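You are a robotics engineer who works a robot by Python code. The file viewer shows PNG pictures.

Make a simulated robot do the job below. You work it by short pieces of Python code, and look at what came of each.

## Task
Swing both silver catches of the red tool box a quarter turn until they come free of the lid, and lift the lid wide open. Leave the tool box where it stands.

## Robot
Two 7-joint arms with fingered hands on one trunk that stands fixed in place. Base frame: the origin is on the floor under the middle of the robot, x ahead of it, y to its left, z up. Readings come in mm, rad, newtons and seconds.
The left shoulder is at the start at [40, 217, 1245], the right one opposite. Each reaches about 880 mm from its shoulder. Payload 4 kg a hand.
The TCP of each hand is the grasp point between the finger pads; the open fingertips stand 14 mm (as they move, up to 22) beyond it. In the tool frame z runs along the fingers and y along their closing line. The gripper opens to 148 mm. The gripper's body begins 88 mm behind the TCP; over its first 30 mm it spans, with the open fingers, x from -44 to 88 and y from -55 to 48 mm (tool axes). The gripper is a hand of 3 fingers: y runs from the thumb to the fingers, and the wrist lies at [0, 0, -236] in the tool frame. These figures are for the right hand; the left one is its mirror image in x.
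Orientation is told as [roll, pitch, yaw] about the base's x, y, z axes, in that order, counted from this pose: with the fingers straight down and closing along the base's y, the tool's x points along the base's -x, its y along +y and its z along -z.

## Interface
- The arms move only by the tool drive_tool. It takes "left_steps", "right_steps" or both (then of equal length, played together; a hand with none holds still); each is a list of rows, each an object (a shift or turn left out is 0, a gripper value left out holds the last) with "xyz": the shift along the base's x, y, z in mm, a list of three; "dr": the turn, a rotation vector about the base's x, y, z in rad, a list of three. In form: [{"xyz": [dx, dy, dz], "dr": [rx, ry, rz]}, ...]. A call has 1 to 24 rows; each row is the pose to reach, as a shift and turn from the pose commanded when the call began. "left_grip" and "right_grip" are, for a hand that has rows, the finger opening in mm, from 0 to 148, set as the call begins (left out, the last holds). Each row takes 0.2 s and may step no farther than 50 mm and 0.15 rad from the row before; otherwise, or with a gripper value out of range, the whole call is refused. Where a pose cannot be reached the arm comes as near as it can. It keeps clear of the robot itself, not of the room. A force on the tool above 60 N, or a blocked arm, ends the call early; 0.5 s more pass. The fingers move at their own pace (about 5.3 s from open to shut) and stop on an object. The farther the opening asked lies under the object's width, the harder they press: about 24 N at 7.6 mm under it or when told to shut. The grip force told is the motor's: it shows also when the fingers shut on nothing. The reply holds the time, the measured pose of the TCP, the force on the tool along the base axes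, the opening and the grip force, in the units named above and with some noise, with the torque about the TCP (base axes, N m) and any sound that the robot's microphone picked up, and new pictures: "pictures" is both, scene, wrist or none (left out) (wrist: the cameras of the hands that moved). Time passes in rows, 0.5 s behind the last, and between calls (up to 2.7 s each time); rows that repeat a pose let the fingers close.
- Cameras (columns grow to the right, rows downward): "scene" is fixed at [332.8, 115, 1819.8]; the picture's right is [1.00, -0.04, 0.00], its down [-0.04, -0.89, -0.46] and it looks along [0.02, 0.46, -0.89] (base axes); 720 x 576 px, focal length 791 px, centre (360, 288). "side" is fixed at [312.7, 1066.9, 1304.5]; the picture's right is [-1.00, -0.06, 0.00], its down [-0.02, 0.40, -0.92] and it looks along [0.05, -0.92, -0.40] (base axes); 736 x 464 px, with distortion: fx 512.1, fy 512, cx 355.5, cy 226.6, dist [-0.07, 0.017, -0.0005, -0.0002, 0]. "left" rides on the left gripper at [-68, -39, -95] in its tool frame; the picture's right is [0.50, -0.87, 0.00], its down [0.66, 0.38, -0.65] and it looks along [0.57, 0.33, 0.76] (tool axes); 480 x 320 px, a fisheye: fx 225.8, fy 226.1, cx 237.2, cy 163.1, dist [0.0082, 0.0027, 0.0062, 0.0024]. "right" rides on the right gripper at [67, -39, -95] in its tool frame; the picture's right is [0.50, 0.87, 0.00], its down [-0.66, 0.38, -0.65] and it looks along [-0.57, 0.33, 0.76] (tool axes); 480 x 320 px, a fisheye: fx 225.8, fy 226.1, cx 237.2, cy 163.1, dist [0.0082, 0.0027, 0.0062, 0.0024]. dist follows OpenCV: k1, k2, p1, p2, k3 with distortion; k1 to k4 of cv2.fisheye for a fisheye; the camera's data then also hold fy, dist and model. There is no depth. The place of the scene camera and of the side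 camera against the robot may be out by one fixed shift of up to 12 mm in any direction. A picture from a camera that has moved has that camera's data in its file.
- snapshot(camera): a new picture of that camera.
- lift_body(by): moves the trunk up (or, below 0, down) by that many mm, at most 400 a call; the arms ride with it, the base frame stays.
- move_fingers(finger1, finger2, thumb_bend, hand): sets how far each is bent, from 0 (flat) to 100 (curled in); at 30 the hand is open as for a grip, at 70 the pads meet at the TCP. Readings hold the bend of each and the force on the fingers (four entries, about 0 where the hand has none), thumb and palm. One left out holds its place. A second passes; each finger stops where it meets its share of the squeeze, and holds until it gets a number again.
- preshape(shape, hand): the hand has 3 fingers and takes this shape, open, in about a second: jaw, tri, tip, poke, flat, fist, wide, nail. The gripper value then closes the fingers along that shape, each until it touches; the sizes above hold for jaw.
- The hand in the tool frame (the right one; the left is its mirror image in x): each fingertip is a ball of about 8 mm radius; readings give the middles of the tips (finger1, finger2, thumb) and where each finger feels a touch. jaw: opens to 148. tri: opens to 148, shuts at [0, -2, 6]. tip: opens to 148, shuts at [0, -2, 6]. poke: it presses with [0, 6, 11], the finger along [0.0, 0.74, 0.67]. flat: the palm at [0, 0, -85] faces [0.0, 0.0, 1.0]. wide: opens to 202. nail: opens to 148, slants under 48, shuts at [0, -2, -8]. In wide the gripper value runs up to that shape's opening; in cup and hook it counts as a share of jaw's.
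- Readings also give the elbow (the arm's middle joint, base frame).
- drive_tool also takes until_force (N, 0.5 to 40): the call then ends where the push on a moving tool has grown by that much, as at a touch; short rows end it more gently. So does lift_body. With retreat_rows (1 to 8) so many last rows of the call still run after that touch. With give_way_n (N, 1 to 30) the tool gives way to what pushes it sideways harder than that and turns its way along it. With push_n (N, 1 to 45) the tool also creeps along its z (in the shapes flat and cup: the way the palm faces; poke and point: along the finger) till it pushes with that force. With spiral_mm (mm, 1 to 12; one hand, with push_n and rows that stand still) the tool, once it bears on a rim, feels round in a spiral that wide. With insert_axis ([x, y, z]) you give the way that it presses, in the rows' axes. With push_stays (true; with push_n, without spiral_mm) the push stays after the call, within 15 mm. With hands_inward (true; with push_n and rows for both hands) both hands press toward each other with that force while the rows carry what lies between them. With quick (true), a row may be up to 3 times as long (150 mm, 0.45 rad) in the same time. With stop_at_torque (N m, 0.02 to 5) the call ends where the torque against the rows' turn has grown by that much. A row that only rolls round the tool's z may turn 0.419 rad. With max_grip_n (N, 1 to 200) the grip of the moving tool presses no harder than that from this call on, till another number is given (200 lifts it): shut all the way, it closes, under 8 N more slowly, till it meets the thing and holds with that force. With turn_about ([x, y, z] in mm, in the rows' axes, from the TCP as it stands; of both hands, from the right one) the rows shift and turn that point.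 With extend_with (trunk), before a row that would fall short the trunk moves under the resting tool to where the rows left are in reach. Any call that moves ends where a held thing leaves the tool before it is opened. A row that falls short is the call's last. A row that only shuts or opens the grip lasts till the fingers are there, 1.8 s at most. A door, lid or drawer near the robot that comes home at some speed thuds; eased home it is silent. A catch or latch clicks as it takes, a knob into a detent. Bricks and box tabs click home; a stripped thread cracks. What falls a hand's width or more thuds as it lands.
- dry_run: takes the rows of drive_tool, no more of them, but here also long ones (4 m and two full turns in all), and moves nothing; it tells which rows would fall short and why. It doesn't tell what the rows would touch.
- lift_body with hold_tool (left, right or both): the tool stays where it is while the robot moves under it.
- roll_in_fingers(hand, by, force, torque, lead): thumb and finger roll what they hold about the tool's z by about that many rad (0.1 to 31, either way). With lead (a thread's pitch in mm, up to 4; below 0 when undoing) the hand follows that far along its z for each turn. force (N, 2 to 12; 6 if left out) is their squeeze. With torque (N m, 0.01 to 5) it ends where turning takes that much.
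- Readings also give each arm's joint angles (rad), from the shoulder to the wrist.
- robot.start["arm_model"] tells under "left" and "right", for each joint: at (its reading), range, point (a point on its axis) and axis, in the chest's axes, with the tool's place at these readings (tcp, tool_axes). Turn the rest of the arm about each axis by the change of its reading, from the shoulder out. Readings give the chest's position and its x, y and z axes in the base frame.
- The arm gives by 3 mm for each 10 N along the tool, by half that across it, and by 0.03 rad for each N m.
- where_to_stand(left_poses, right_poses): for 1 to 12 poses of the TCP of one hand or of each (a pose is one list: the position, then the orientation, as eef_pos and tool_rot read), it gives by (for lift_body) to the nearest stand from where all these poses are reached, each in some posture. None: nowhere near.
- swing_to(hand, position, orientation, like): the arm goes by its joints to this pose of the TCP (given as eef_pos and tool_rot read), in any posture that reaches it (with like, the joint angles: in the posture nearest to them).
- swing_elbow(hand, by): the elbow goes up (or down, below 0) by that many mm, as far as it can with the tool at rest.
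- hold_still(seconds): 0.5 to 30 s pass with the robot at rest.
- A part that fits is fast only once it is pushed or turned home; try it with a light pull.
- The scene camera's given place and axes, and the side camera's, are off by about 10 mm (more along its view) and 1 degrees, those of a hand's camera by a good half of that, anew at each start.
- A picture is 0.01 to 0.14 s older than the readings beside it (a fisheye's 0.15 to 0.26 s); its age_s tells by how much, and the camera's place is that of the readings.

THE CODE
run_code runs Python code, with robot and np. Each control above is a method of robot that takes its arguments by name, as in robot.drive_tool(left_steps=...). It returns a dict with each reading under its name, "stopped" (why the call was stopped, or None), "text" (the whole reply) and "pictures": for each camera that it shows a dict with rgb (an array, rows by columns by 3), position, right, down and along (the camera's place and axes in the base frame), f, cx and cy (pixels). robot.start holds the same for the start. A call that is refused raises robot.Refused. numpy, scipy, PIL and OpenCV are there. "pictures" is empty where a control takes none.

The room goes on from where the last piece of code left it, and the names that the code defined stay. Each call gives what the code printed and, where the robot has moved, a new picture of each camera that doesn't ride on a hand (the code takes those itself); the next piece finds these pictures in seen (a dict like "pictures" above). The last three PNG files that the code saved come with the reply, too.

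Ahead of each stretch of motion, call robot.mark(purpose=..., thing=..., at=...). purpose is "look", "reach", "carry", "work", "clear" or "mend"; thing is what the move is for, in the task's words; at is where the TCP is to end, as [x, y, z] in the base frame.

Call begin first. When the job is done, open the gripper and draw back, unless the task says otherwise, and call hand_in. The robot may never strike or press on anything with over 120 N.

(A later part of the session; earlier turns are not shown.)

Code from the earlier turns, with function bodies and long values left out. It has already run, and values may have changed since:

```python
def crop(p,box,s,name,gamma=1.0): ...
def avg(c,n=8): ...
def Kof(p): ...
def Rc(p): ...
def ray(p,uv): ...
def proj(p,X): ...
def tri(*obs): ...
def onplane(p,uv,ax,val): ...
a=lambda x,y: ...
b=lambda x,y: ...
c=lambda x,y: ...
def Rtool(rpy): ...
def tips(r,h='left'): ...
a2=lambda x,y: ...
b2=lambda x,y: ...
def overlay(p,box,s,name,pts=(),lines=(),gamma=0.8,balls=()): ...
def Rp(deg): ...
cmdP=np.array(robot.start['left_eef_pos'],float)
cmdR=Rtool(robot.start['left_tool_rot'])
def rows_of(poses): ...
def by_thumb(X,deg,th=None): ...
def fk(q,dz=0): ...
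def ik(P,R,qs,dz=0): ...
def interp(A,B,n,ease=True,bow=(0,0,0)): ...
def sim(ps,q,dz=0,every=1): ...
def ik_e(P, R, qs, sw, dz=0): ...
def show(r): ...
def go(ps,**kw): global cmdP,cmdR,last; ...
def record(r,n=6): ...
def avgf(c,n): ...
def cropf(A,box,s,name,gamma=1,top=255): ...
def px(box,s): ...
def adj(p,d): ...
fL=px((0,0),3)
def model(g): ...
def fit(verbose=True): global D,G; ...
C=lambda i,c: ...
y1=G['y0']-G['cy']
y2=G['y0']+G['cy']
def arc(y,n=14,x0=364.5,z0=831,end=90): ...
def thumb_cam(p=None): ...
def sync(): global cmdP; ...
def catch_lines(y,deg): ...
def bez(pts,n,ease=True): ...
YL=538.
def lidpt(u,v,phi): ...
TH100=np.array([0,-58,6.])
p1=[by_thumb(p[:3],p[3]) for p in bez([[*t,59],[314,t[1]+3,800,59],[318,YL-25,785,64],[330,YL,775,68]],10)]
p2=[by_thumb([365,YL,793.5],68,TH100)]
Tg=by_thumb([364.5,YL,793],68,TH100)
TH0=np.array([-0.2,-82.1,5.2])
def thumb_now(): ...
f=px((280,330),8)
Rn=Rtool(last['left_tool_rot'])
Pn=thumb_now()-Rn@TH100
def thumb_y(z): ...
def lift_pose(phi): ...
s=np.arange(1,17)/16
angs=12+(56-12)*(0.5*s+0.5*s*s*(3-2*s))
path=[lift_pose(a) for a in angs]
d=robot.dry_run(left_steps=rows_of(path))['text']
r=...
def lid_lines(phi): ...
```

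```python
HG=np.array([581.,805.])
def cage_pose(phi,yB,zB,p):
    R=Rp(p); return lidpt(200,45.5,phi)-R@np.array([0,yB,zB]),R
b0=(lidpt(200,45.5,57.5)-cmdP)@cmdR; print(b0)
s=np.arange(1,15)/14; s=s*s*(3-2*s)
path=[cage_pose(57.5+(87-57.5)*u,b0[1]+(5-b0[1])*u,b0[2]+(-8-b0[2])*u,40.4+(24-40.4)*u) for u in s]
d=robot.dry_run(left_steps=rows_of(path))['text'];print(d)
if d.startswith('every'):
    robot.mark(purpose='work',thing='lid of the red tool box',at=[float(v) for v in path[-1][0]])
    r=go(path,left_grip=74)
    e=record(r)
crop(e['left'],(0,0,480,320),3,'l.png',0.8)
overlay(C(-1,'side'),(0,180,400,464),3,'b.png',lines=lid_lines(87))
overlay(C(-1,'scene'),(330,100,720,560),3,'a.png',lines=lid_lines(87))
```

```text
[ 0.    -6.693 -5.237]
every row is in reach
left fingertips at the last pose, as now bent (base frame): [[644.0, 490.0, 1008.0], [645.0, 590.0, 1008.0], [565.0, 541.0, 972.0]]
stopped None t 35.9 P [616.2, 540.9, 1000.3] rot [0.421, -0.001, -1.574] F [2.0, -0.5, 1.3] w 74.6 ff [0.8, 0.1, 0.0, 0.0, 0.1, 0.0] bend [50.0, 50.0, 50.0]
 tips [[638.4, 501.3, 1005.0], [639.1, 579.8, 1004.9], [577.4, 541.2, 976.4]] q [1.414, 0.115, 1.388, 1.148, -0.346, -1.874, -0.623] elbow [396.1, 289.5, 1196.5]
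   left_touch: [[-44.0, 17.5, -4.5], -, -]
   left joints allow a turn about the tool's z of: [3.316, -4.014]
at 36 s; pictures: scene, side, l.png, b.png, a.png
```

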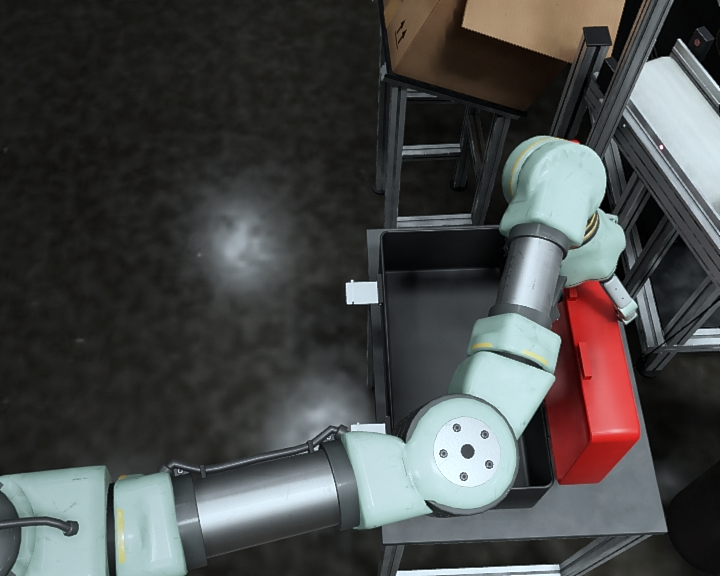

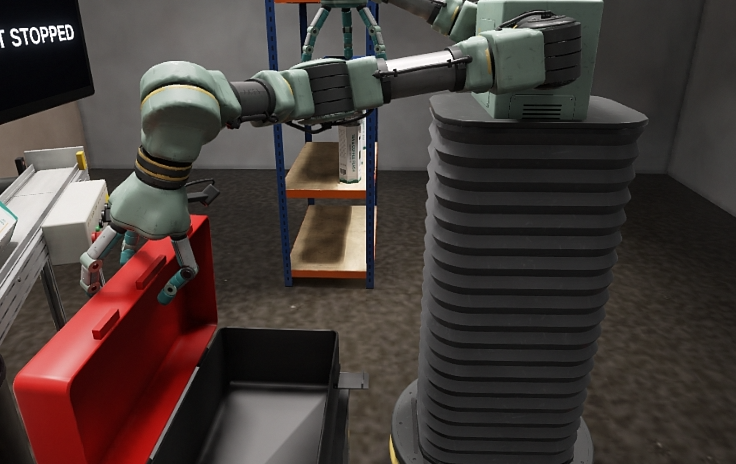

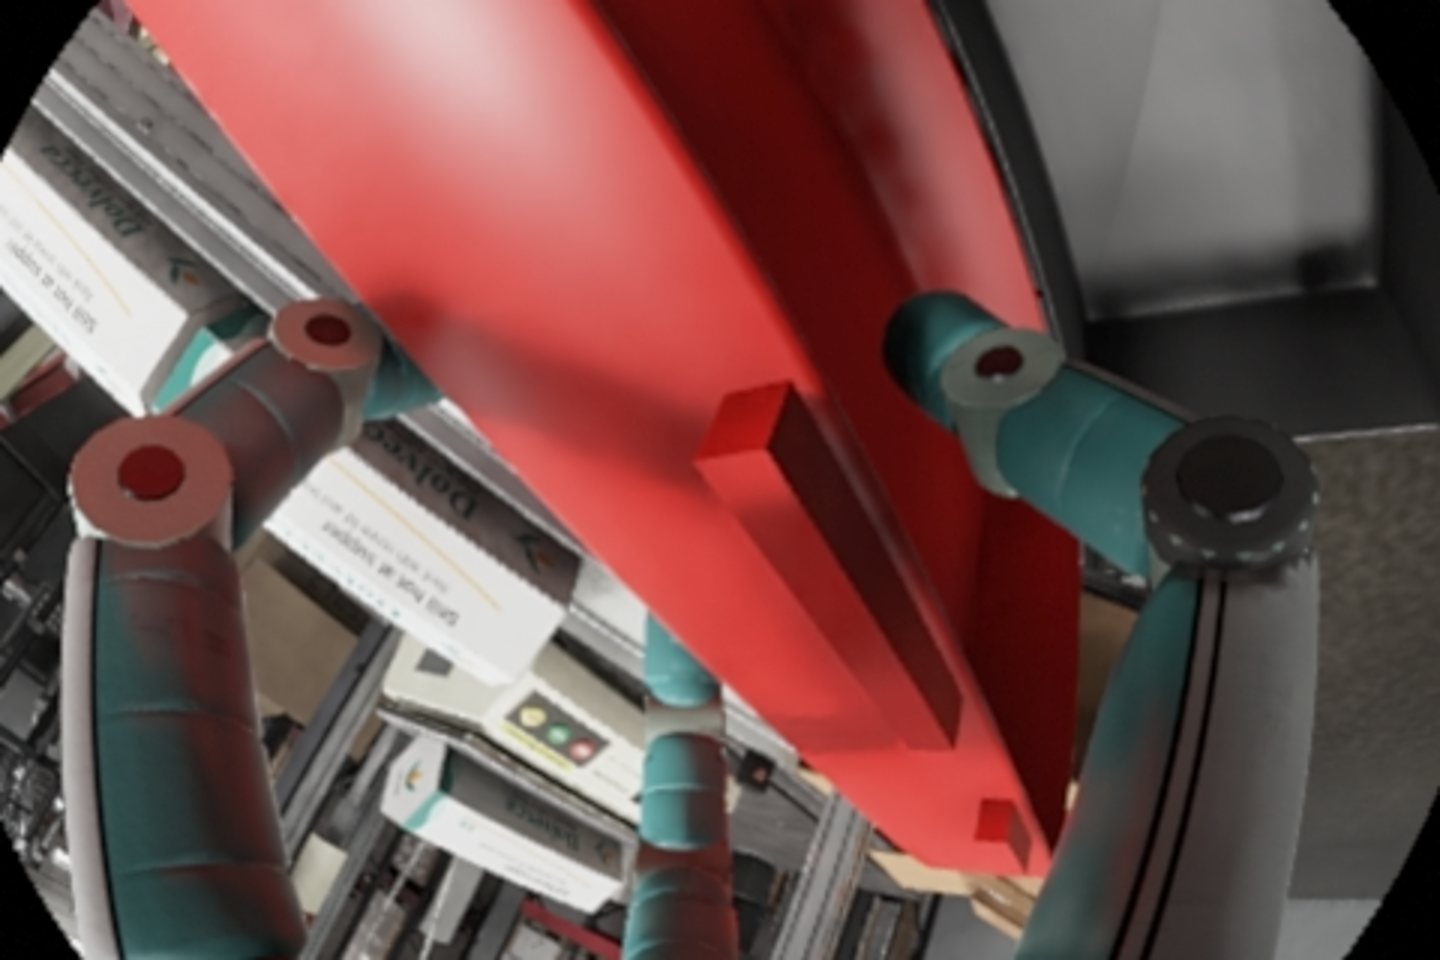

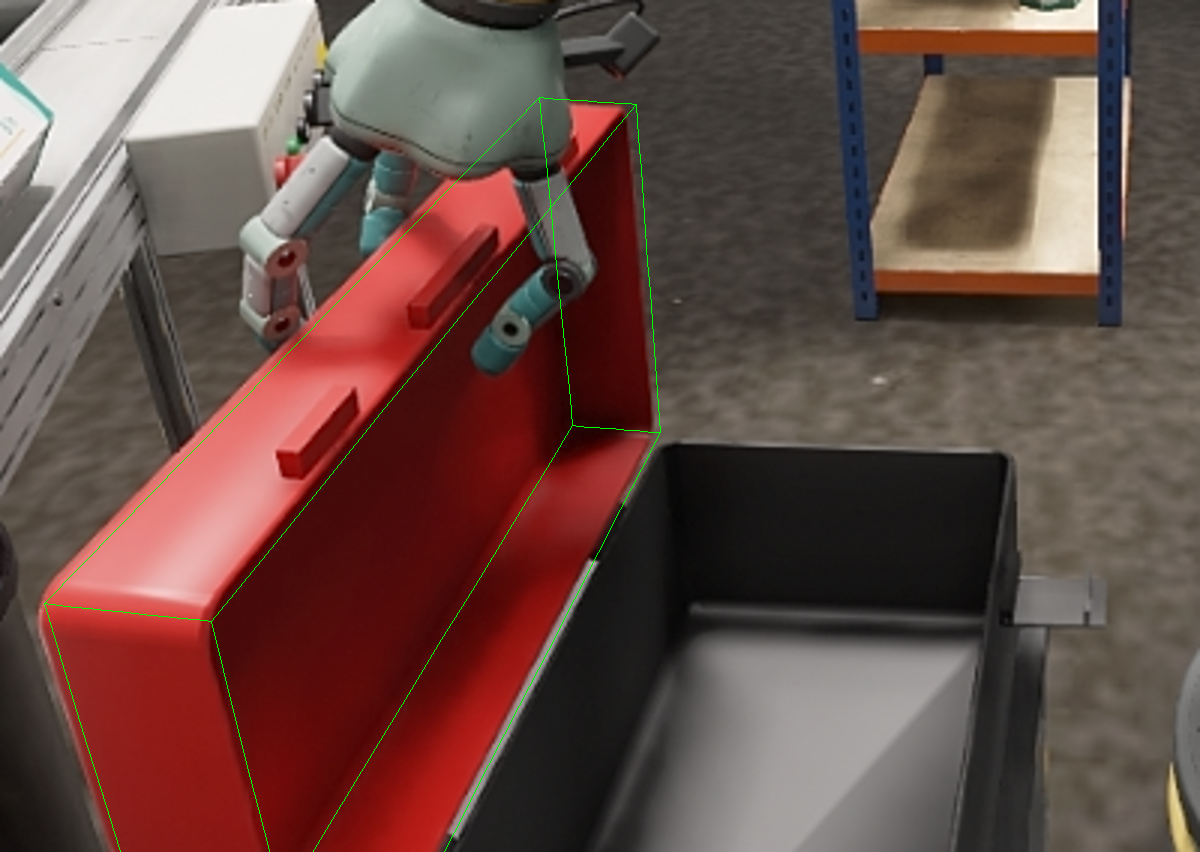

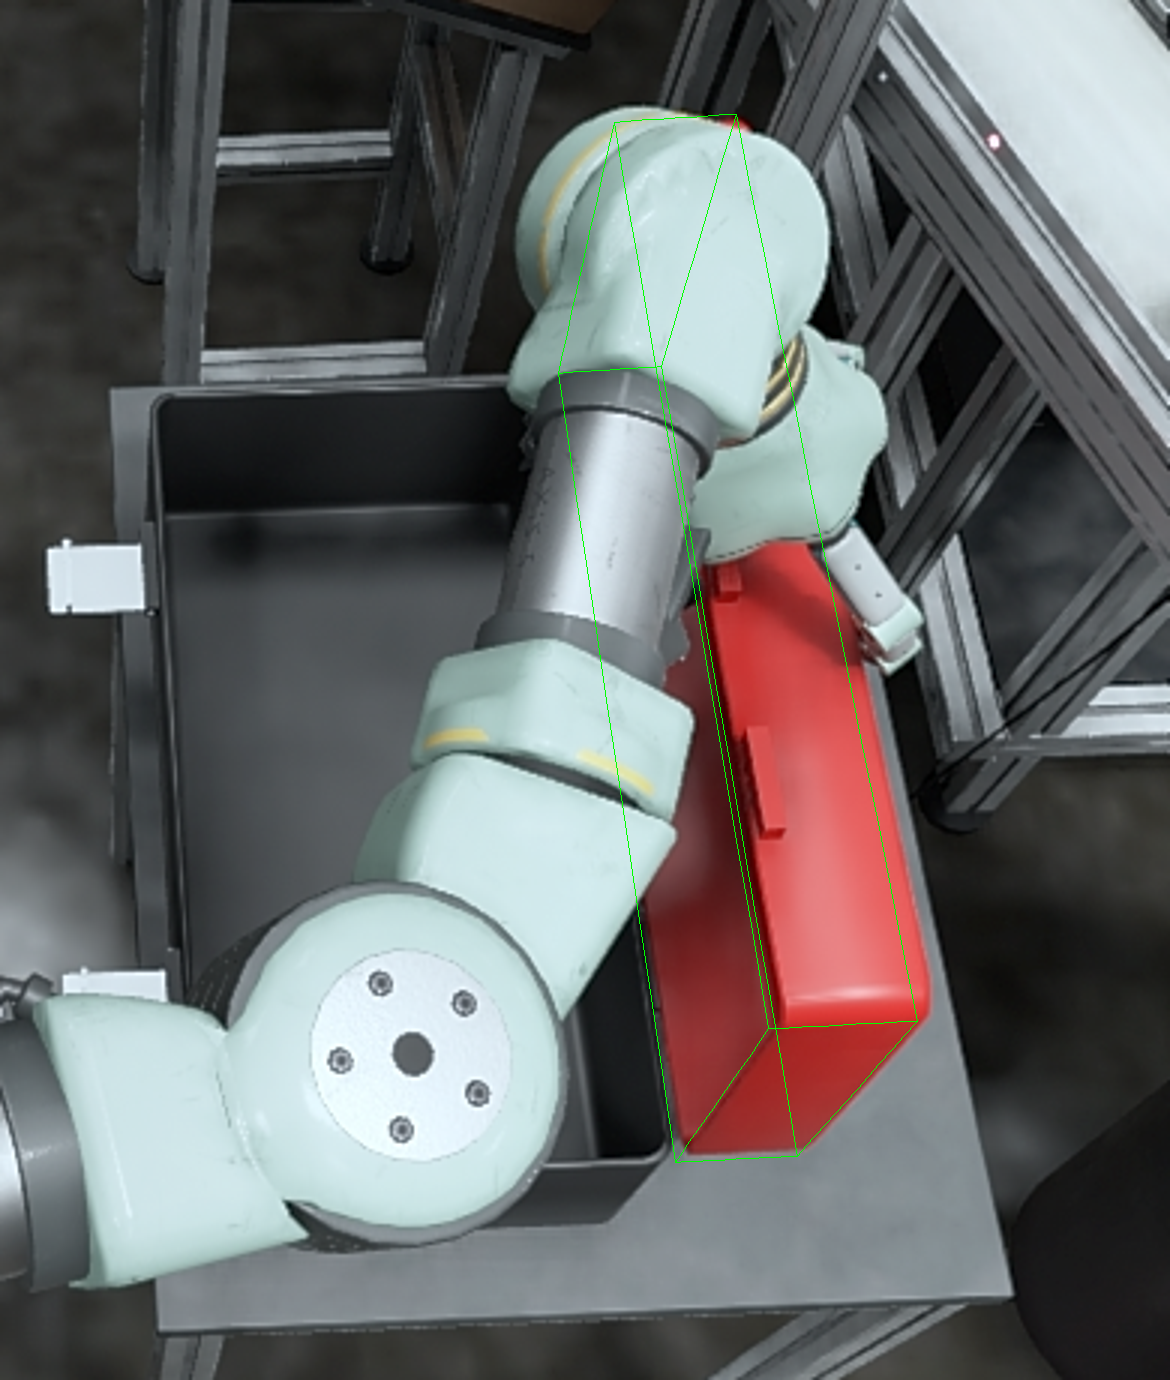

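```python
print('dot',tri((C(-1,'scene'),(661,147)),(C(1,'left'),fL(513,494)),(C(-2,'left'),fL(733,575))))
X=tri((C(-1,'scene'),(661,147)),(C(1,'left'),fL(513,494)),(C(-2,'left'),fL(733,575)))[0]
for uv in [(625,112),(661,160),(719,238),(597,35)]: print(uv,onplane(C(-1,'scene'),uv,2,X[2]))
print('post',tri((C(0,'scene'),(620,90)),(C(1,'left'),fL(560,590))))
s=np.arange(1,19)/18; s2=s*s*(3-2*s)
path=[cage_pose(87+(113-87)*u,5+17*min(1,v*1.2),-8,24+3*u) for u,v in zip(0.5*s+0.5*s2,s)]
print([P.round().tolist() for P,R in path])
print(robot.dry_run(left_steps=rows_of(path))['text'])
overlay(C(0,'scene'),(330,0,720,560),2,'a.png',lines=lid_lines(115))
overlay(C(1,'left'),(0,0,480,320),3,'l.png',lines=lid_lines(115))
```

```text
dot (array([790.829, 818.552, 888.574]), [0.9, 0.6, 0.9])
(625, 112) [749.89  886.252 888.574]
(661, 160) [785.387 796.073 888.574]
(719, 238) [837.489 661.99  888.574]
(597, 35) [ 734.792 1042.999  888.574]
post (array([735.589, 889.133, 925.498]), [7.2, 7.2])
[[617.0, 538.0, 997.0], [619.0, 538.0, 996.0], [623.0, 538.0, 994.0], [626.0, 538.0, 992.0], [631.0, 538.0, 991.0], [635.0, 538.0, 988.0], [640.0, 538.0, 986.0], [645.0, 538.0, 983.0], [650.0, 538.0, 980.0], [655.0, 538.0, 977.0], [660.0, 538.0, 974.0], [664.0, 538.0, 971.0], [669.0, 538.0, 967.0], [672.0, 538.0, 964.0], [676.0, 538.0, 961.0], [679.0, 538.0, 958.0], [683.0, 538.0, 956.0], [685.0, 538.0, 954.0]]
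every row is in reach
left fingertips at the last pose, as now bent (base frame): [[708.0, 501.0, 964.0], [709.0, 579.0, 963.0], [649.0, 540.0, 932.0]]
at 36 s; pictures: scene, side, a.png, l.png
```

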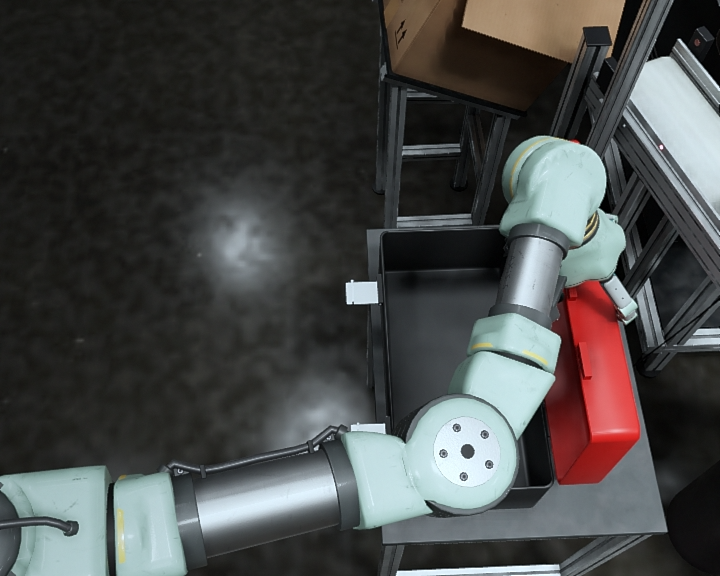

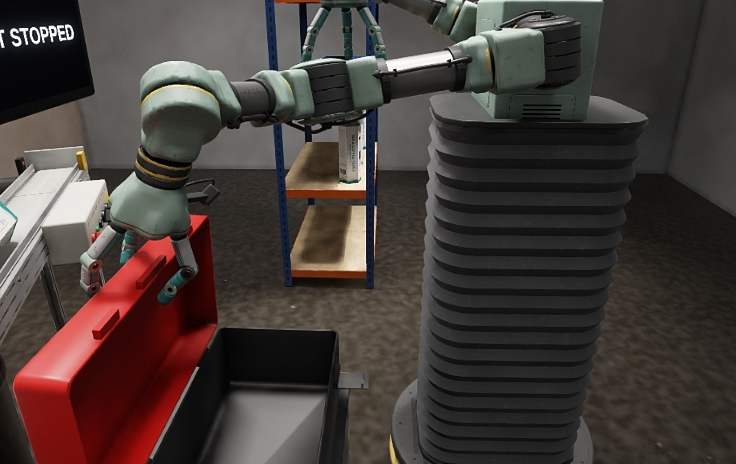

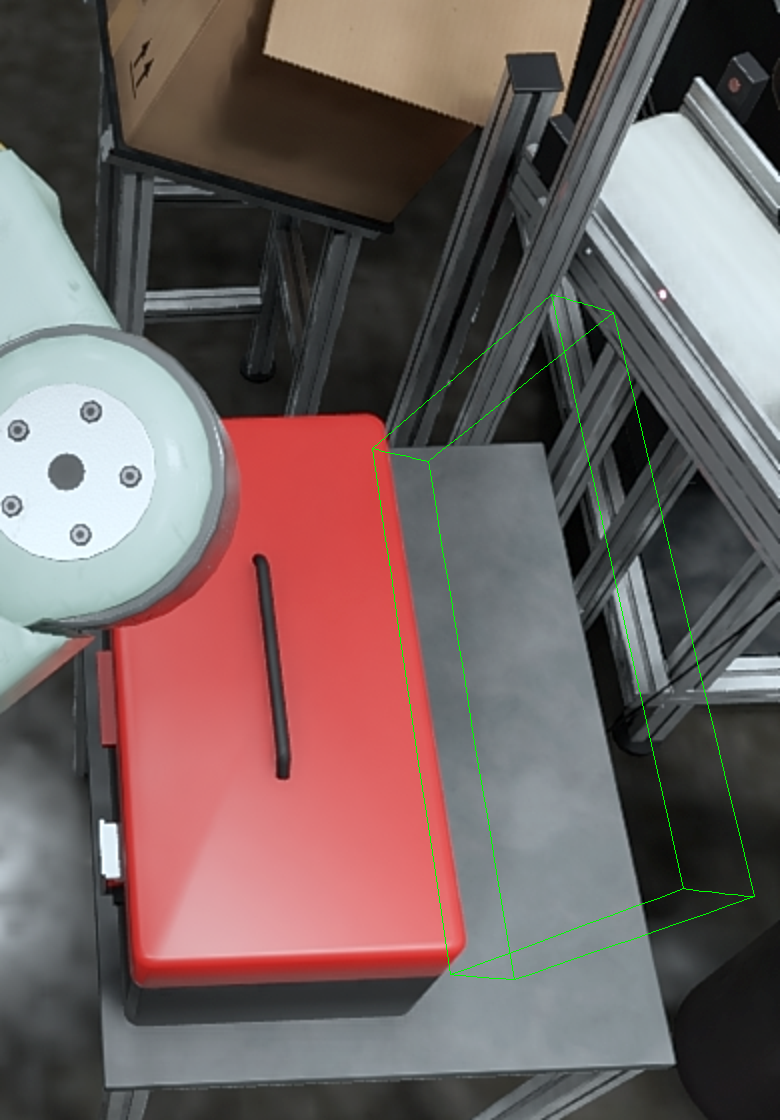

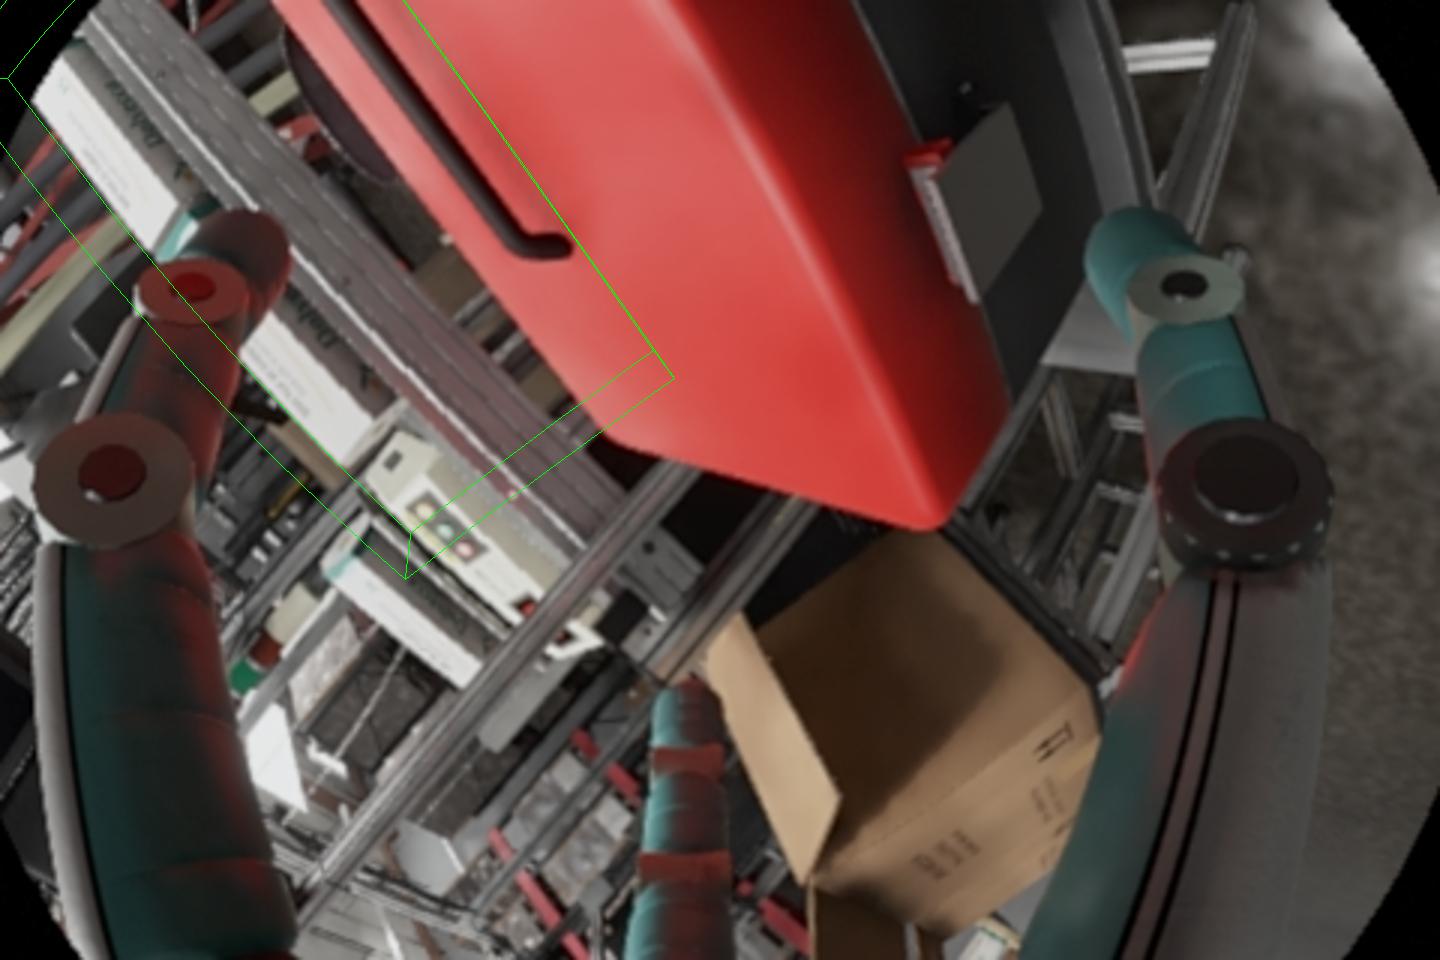

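```python
s=np.arange(1,15)/14; s2=s*s*(3-2*s)
path=[cage_pose(87+(107-87)*u,5+17*v,-8+2*v,24) for u,v in zip(0.6*s+0.4*s2,s)]
d=robot.dry_run(left_steps=rows_of(path))['text'];print(d)
if d.startswith('every'):
    robot.mark(purpose='work',thing='lid of the red tool box',at=[float(v) for v in path[-1][0]])
    r=go(path,left_grip=148,until_force=5)
    e=record(r)
crop(e['left'],(0,0,480,320),3,'l.png',0.8)
overlay(C(-1,'side'),(0,180,400,464),3,'b.png',lines=lid_lines(107))
```

```text
every row is in reach
left fingertips at the last pose, as now bent (base frame): [[688.0, 501.0, 977.0], [690.0, 579.0, 976.0], [628.0, 540.0, 948.0]]
stopped stopped in row 11 (left hand): the force on the tool changed by as much as was asked; the commanded pose now lies on the row's line, as far along as the tool got t 38.7 P [652.6, 540.3, 987.1] rot [0.434, -0.006, -1.575] F [-0.1, -1.2, 4.6] w 146.8 ff [2.1, 2.6, 0.0, 0.0, 0.0, 0.0] bend [30.0, 29.0, 31.0]
 tips [[691.8, 467.8, 999.2], [693.9, 611.5, 998.8], [580.8, 541.1, 947.4]] q [1.395, 0.18, 1.354, 0.923, -0.354, -1.749, -0.541] elbow [391.0, 308.9, 1189.0]
   left_touch: [[-71.7, 37.2, 9.8], [71.9, 38.1, 10.0], -]
   left joints allow a turn about the tool's z of: [3.142, -3.84]
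   stopped in row 11 (left hand): the force on the tool changed by as much as was asked; the commanded pose now lies on the row's line, as far along as the tool got
at 39 s; pictures: scene, side, l.png, b.png
```

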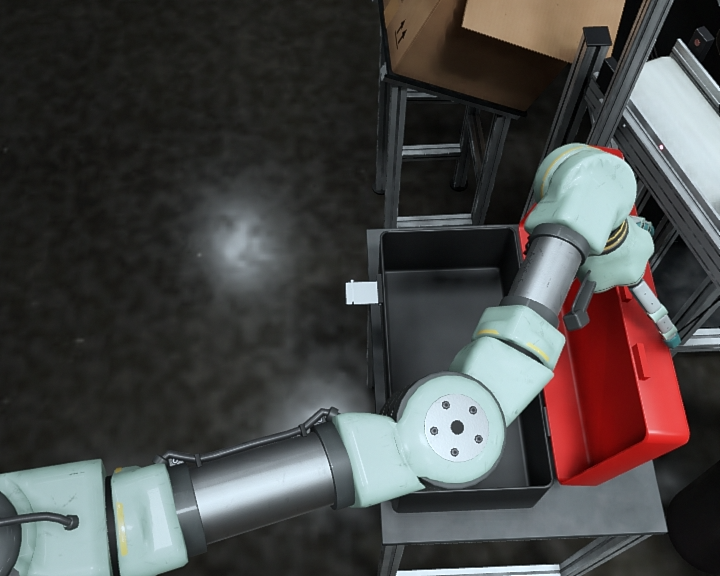

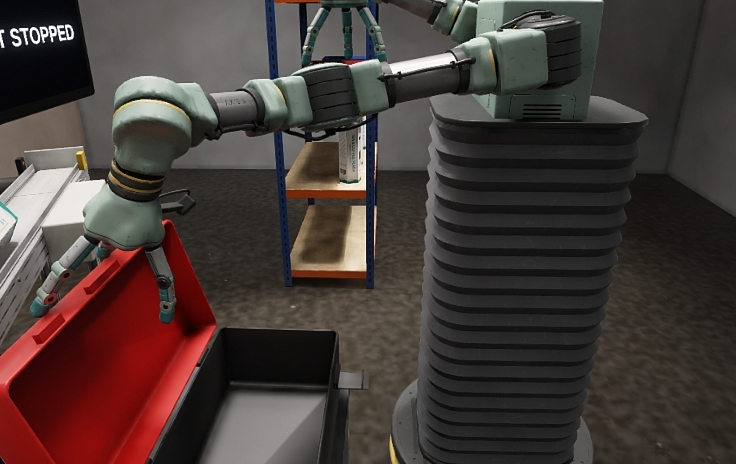

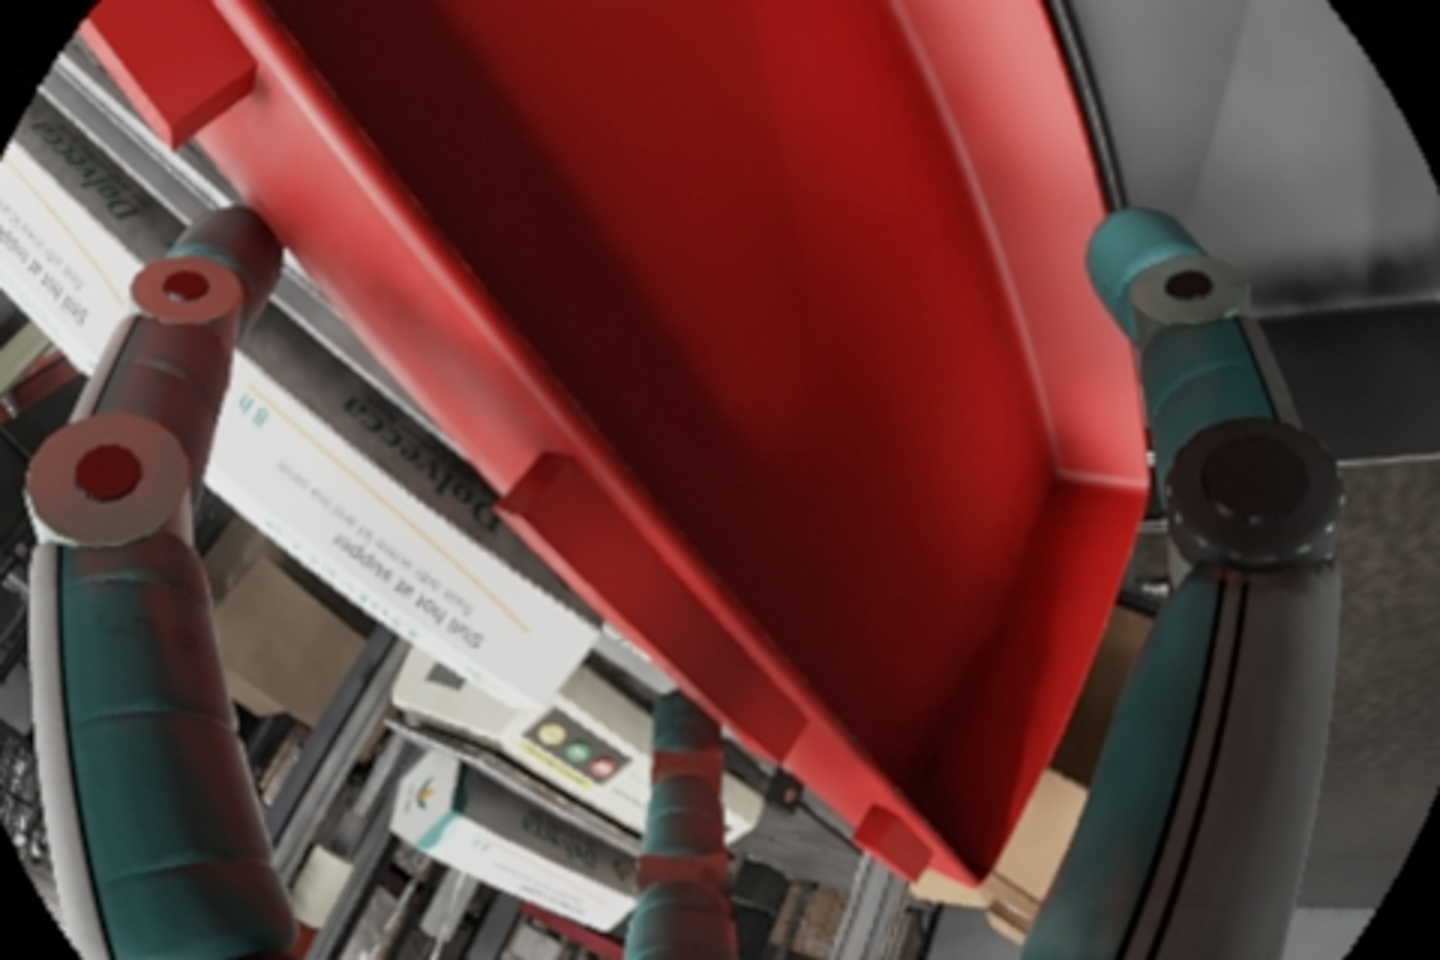

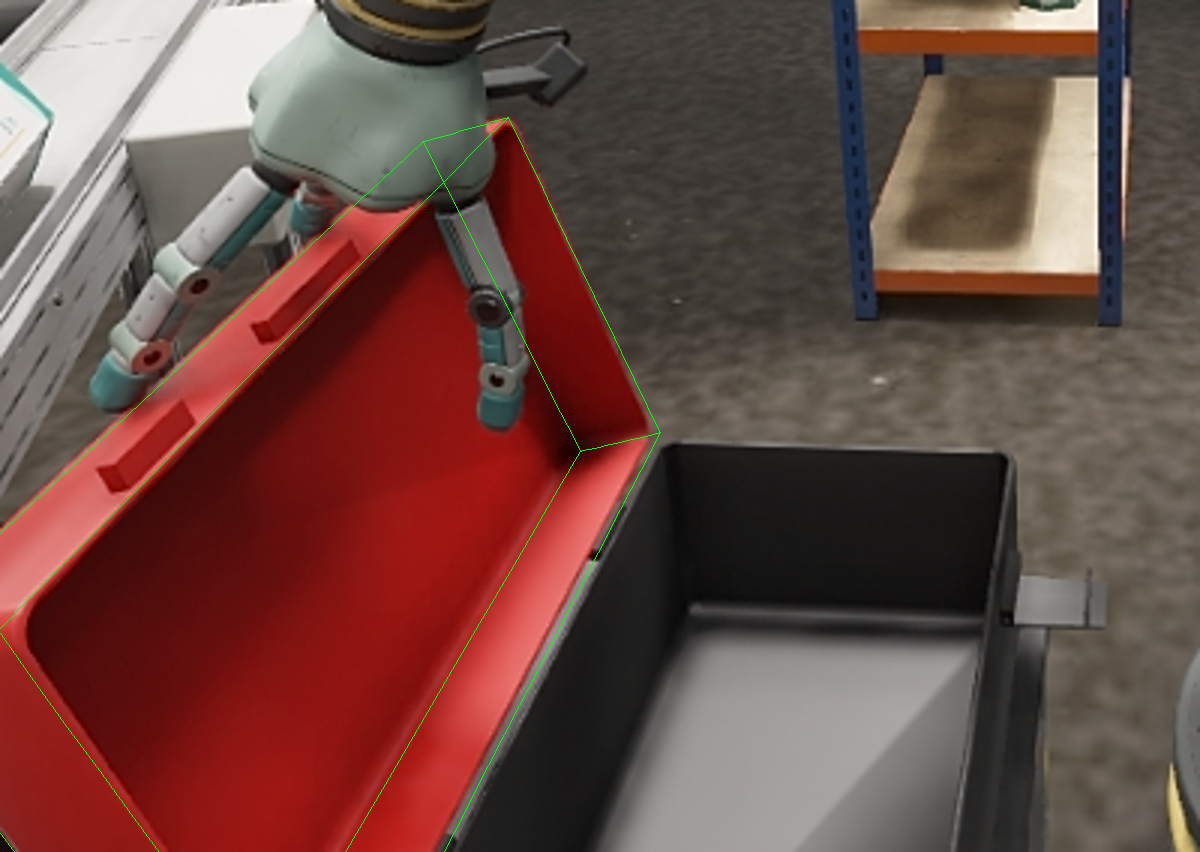

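```python
P=cmdP.copy();Rk=cmdR.copy()
path=[(p,Rk) for p in bez([P,P+[0,0,70],P+[-90,5,130],P+[-210,20,150]],12)]
d=robot.dry_run(left_steps=rows_of(path))['text'];print(d)
if d.startswith('every'):
    robot.mark(purpose='clear',thing='lid of the red tool box',at=[float(v) for v in path[-1][0]])
    r=go(path)
    e=record(r)
overlay(C(-1,'side'),(0,180,400,464),3,'b.png',lines=lid_lines(108)+catch_lines(y1,90))
overlay(C(-1,'scene'),(330,100,720,560),2,'a.png',lines=lid_lines(108)+catch_lines(y1,90)+catch_lines(y2,90))
crop(avg('right',4),(240,50,420,240),5,'c.png',0.8)
```

```text
every row is in reach
left fingertips at the last pose, as now bent (base frame): [[480.0, 488.0, 1147.0], [482.0, 632.0, 1147.0], [368.0, 561.0, 1096.0]]
stopped None t 41.6 P [441.5, 561.6, 1136.7] rot [0.42, -0.004, -1.574] F [0.6, 0.2, 0.6] w 146.5 ff [0.1, 0.0, 0.1, 0.0, 0.0, 0.0] bend [30.0, 30.0, 31.0]
 tips [[480.9, 491.1, 1147.2], [481.1, 632.1, 1148.3], [369.2, 562.4, 1098.0]] q [1.709, 0.129, 1.351, 1.723, -0.426, -2.372, -0.895] elbow [395.1, 292.4, 1299.7]
   left joints allow a turn about the tool's z of: [2.618, -4.363]
at 42 s; pictures: scene, side, b.png, a.png, c.png
```

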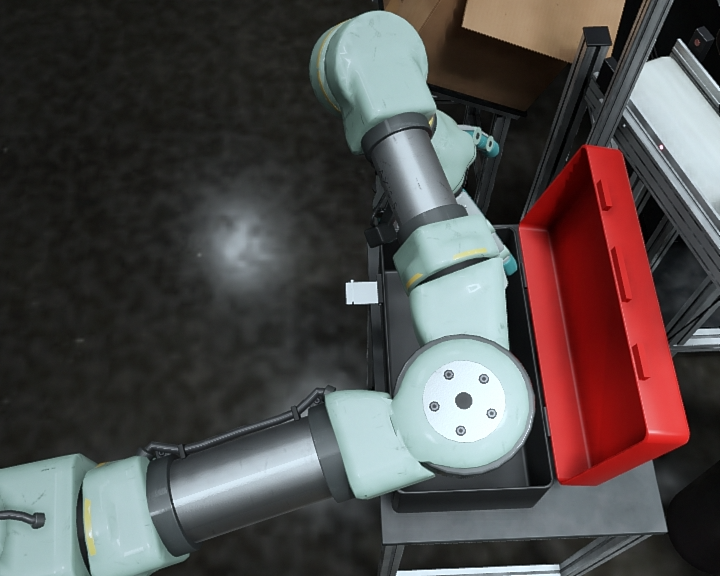

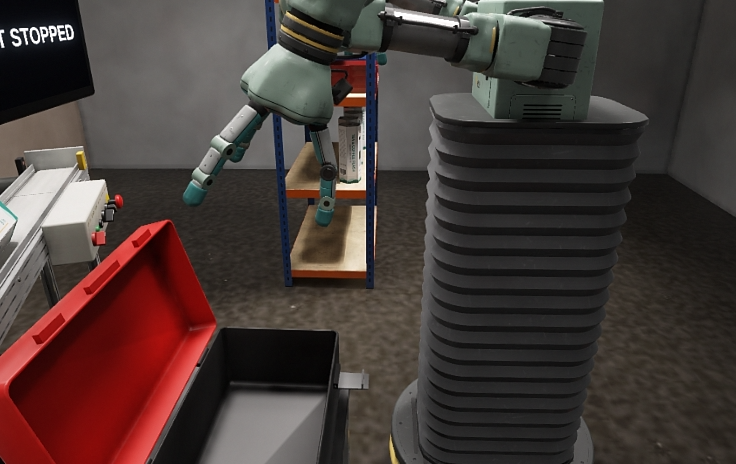

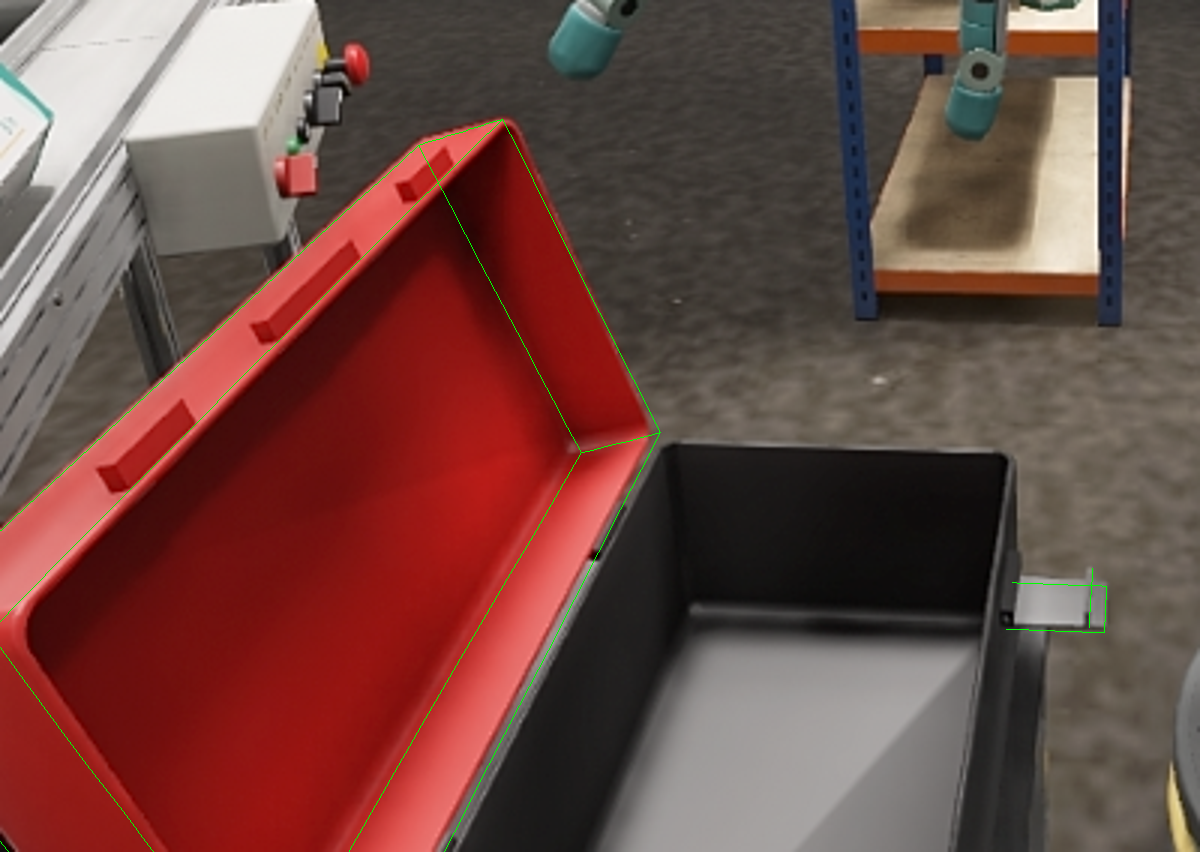

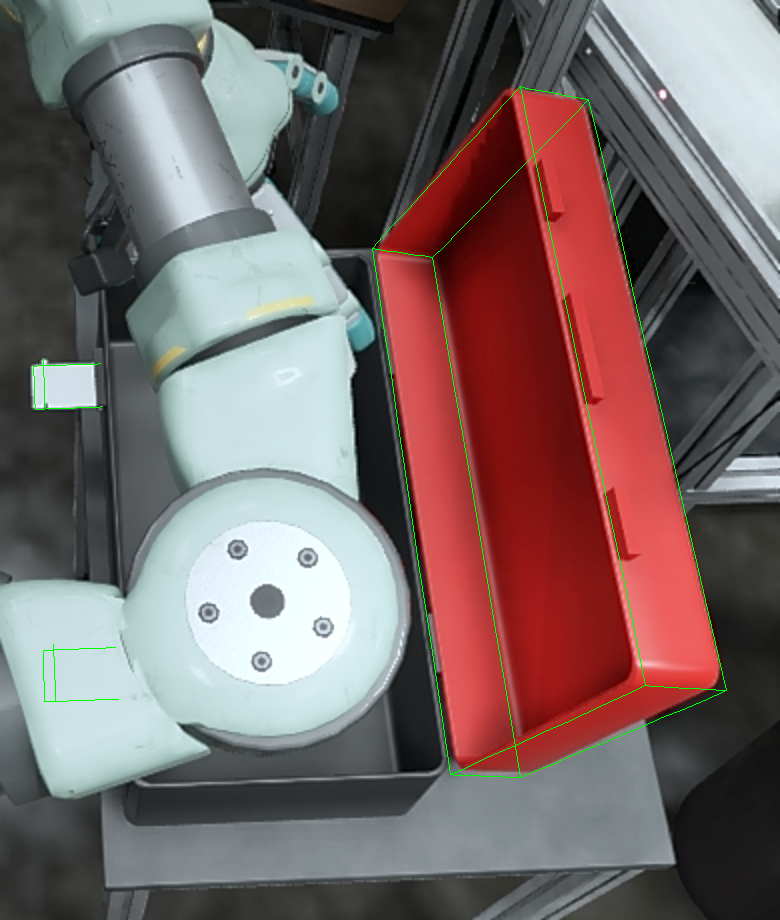

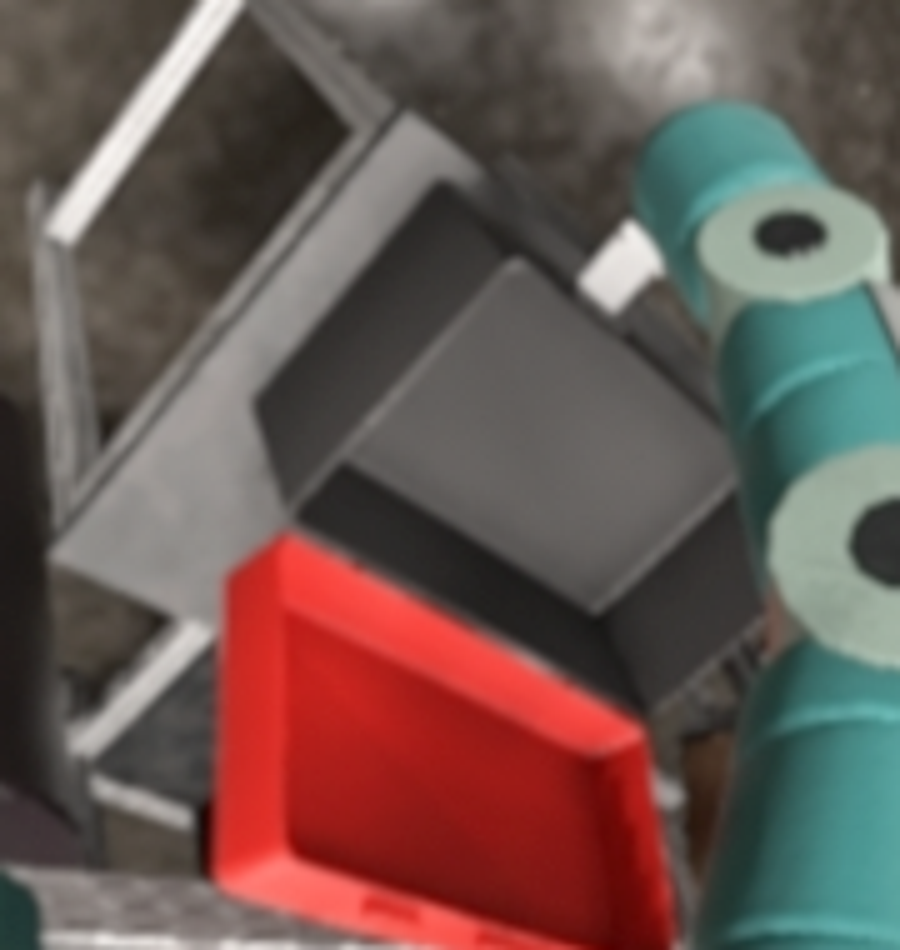

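Request:
hand_in()

```text
Handed in.
```

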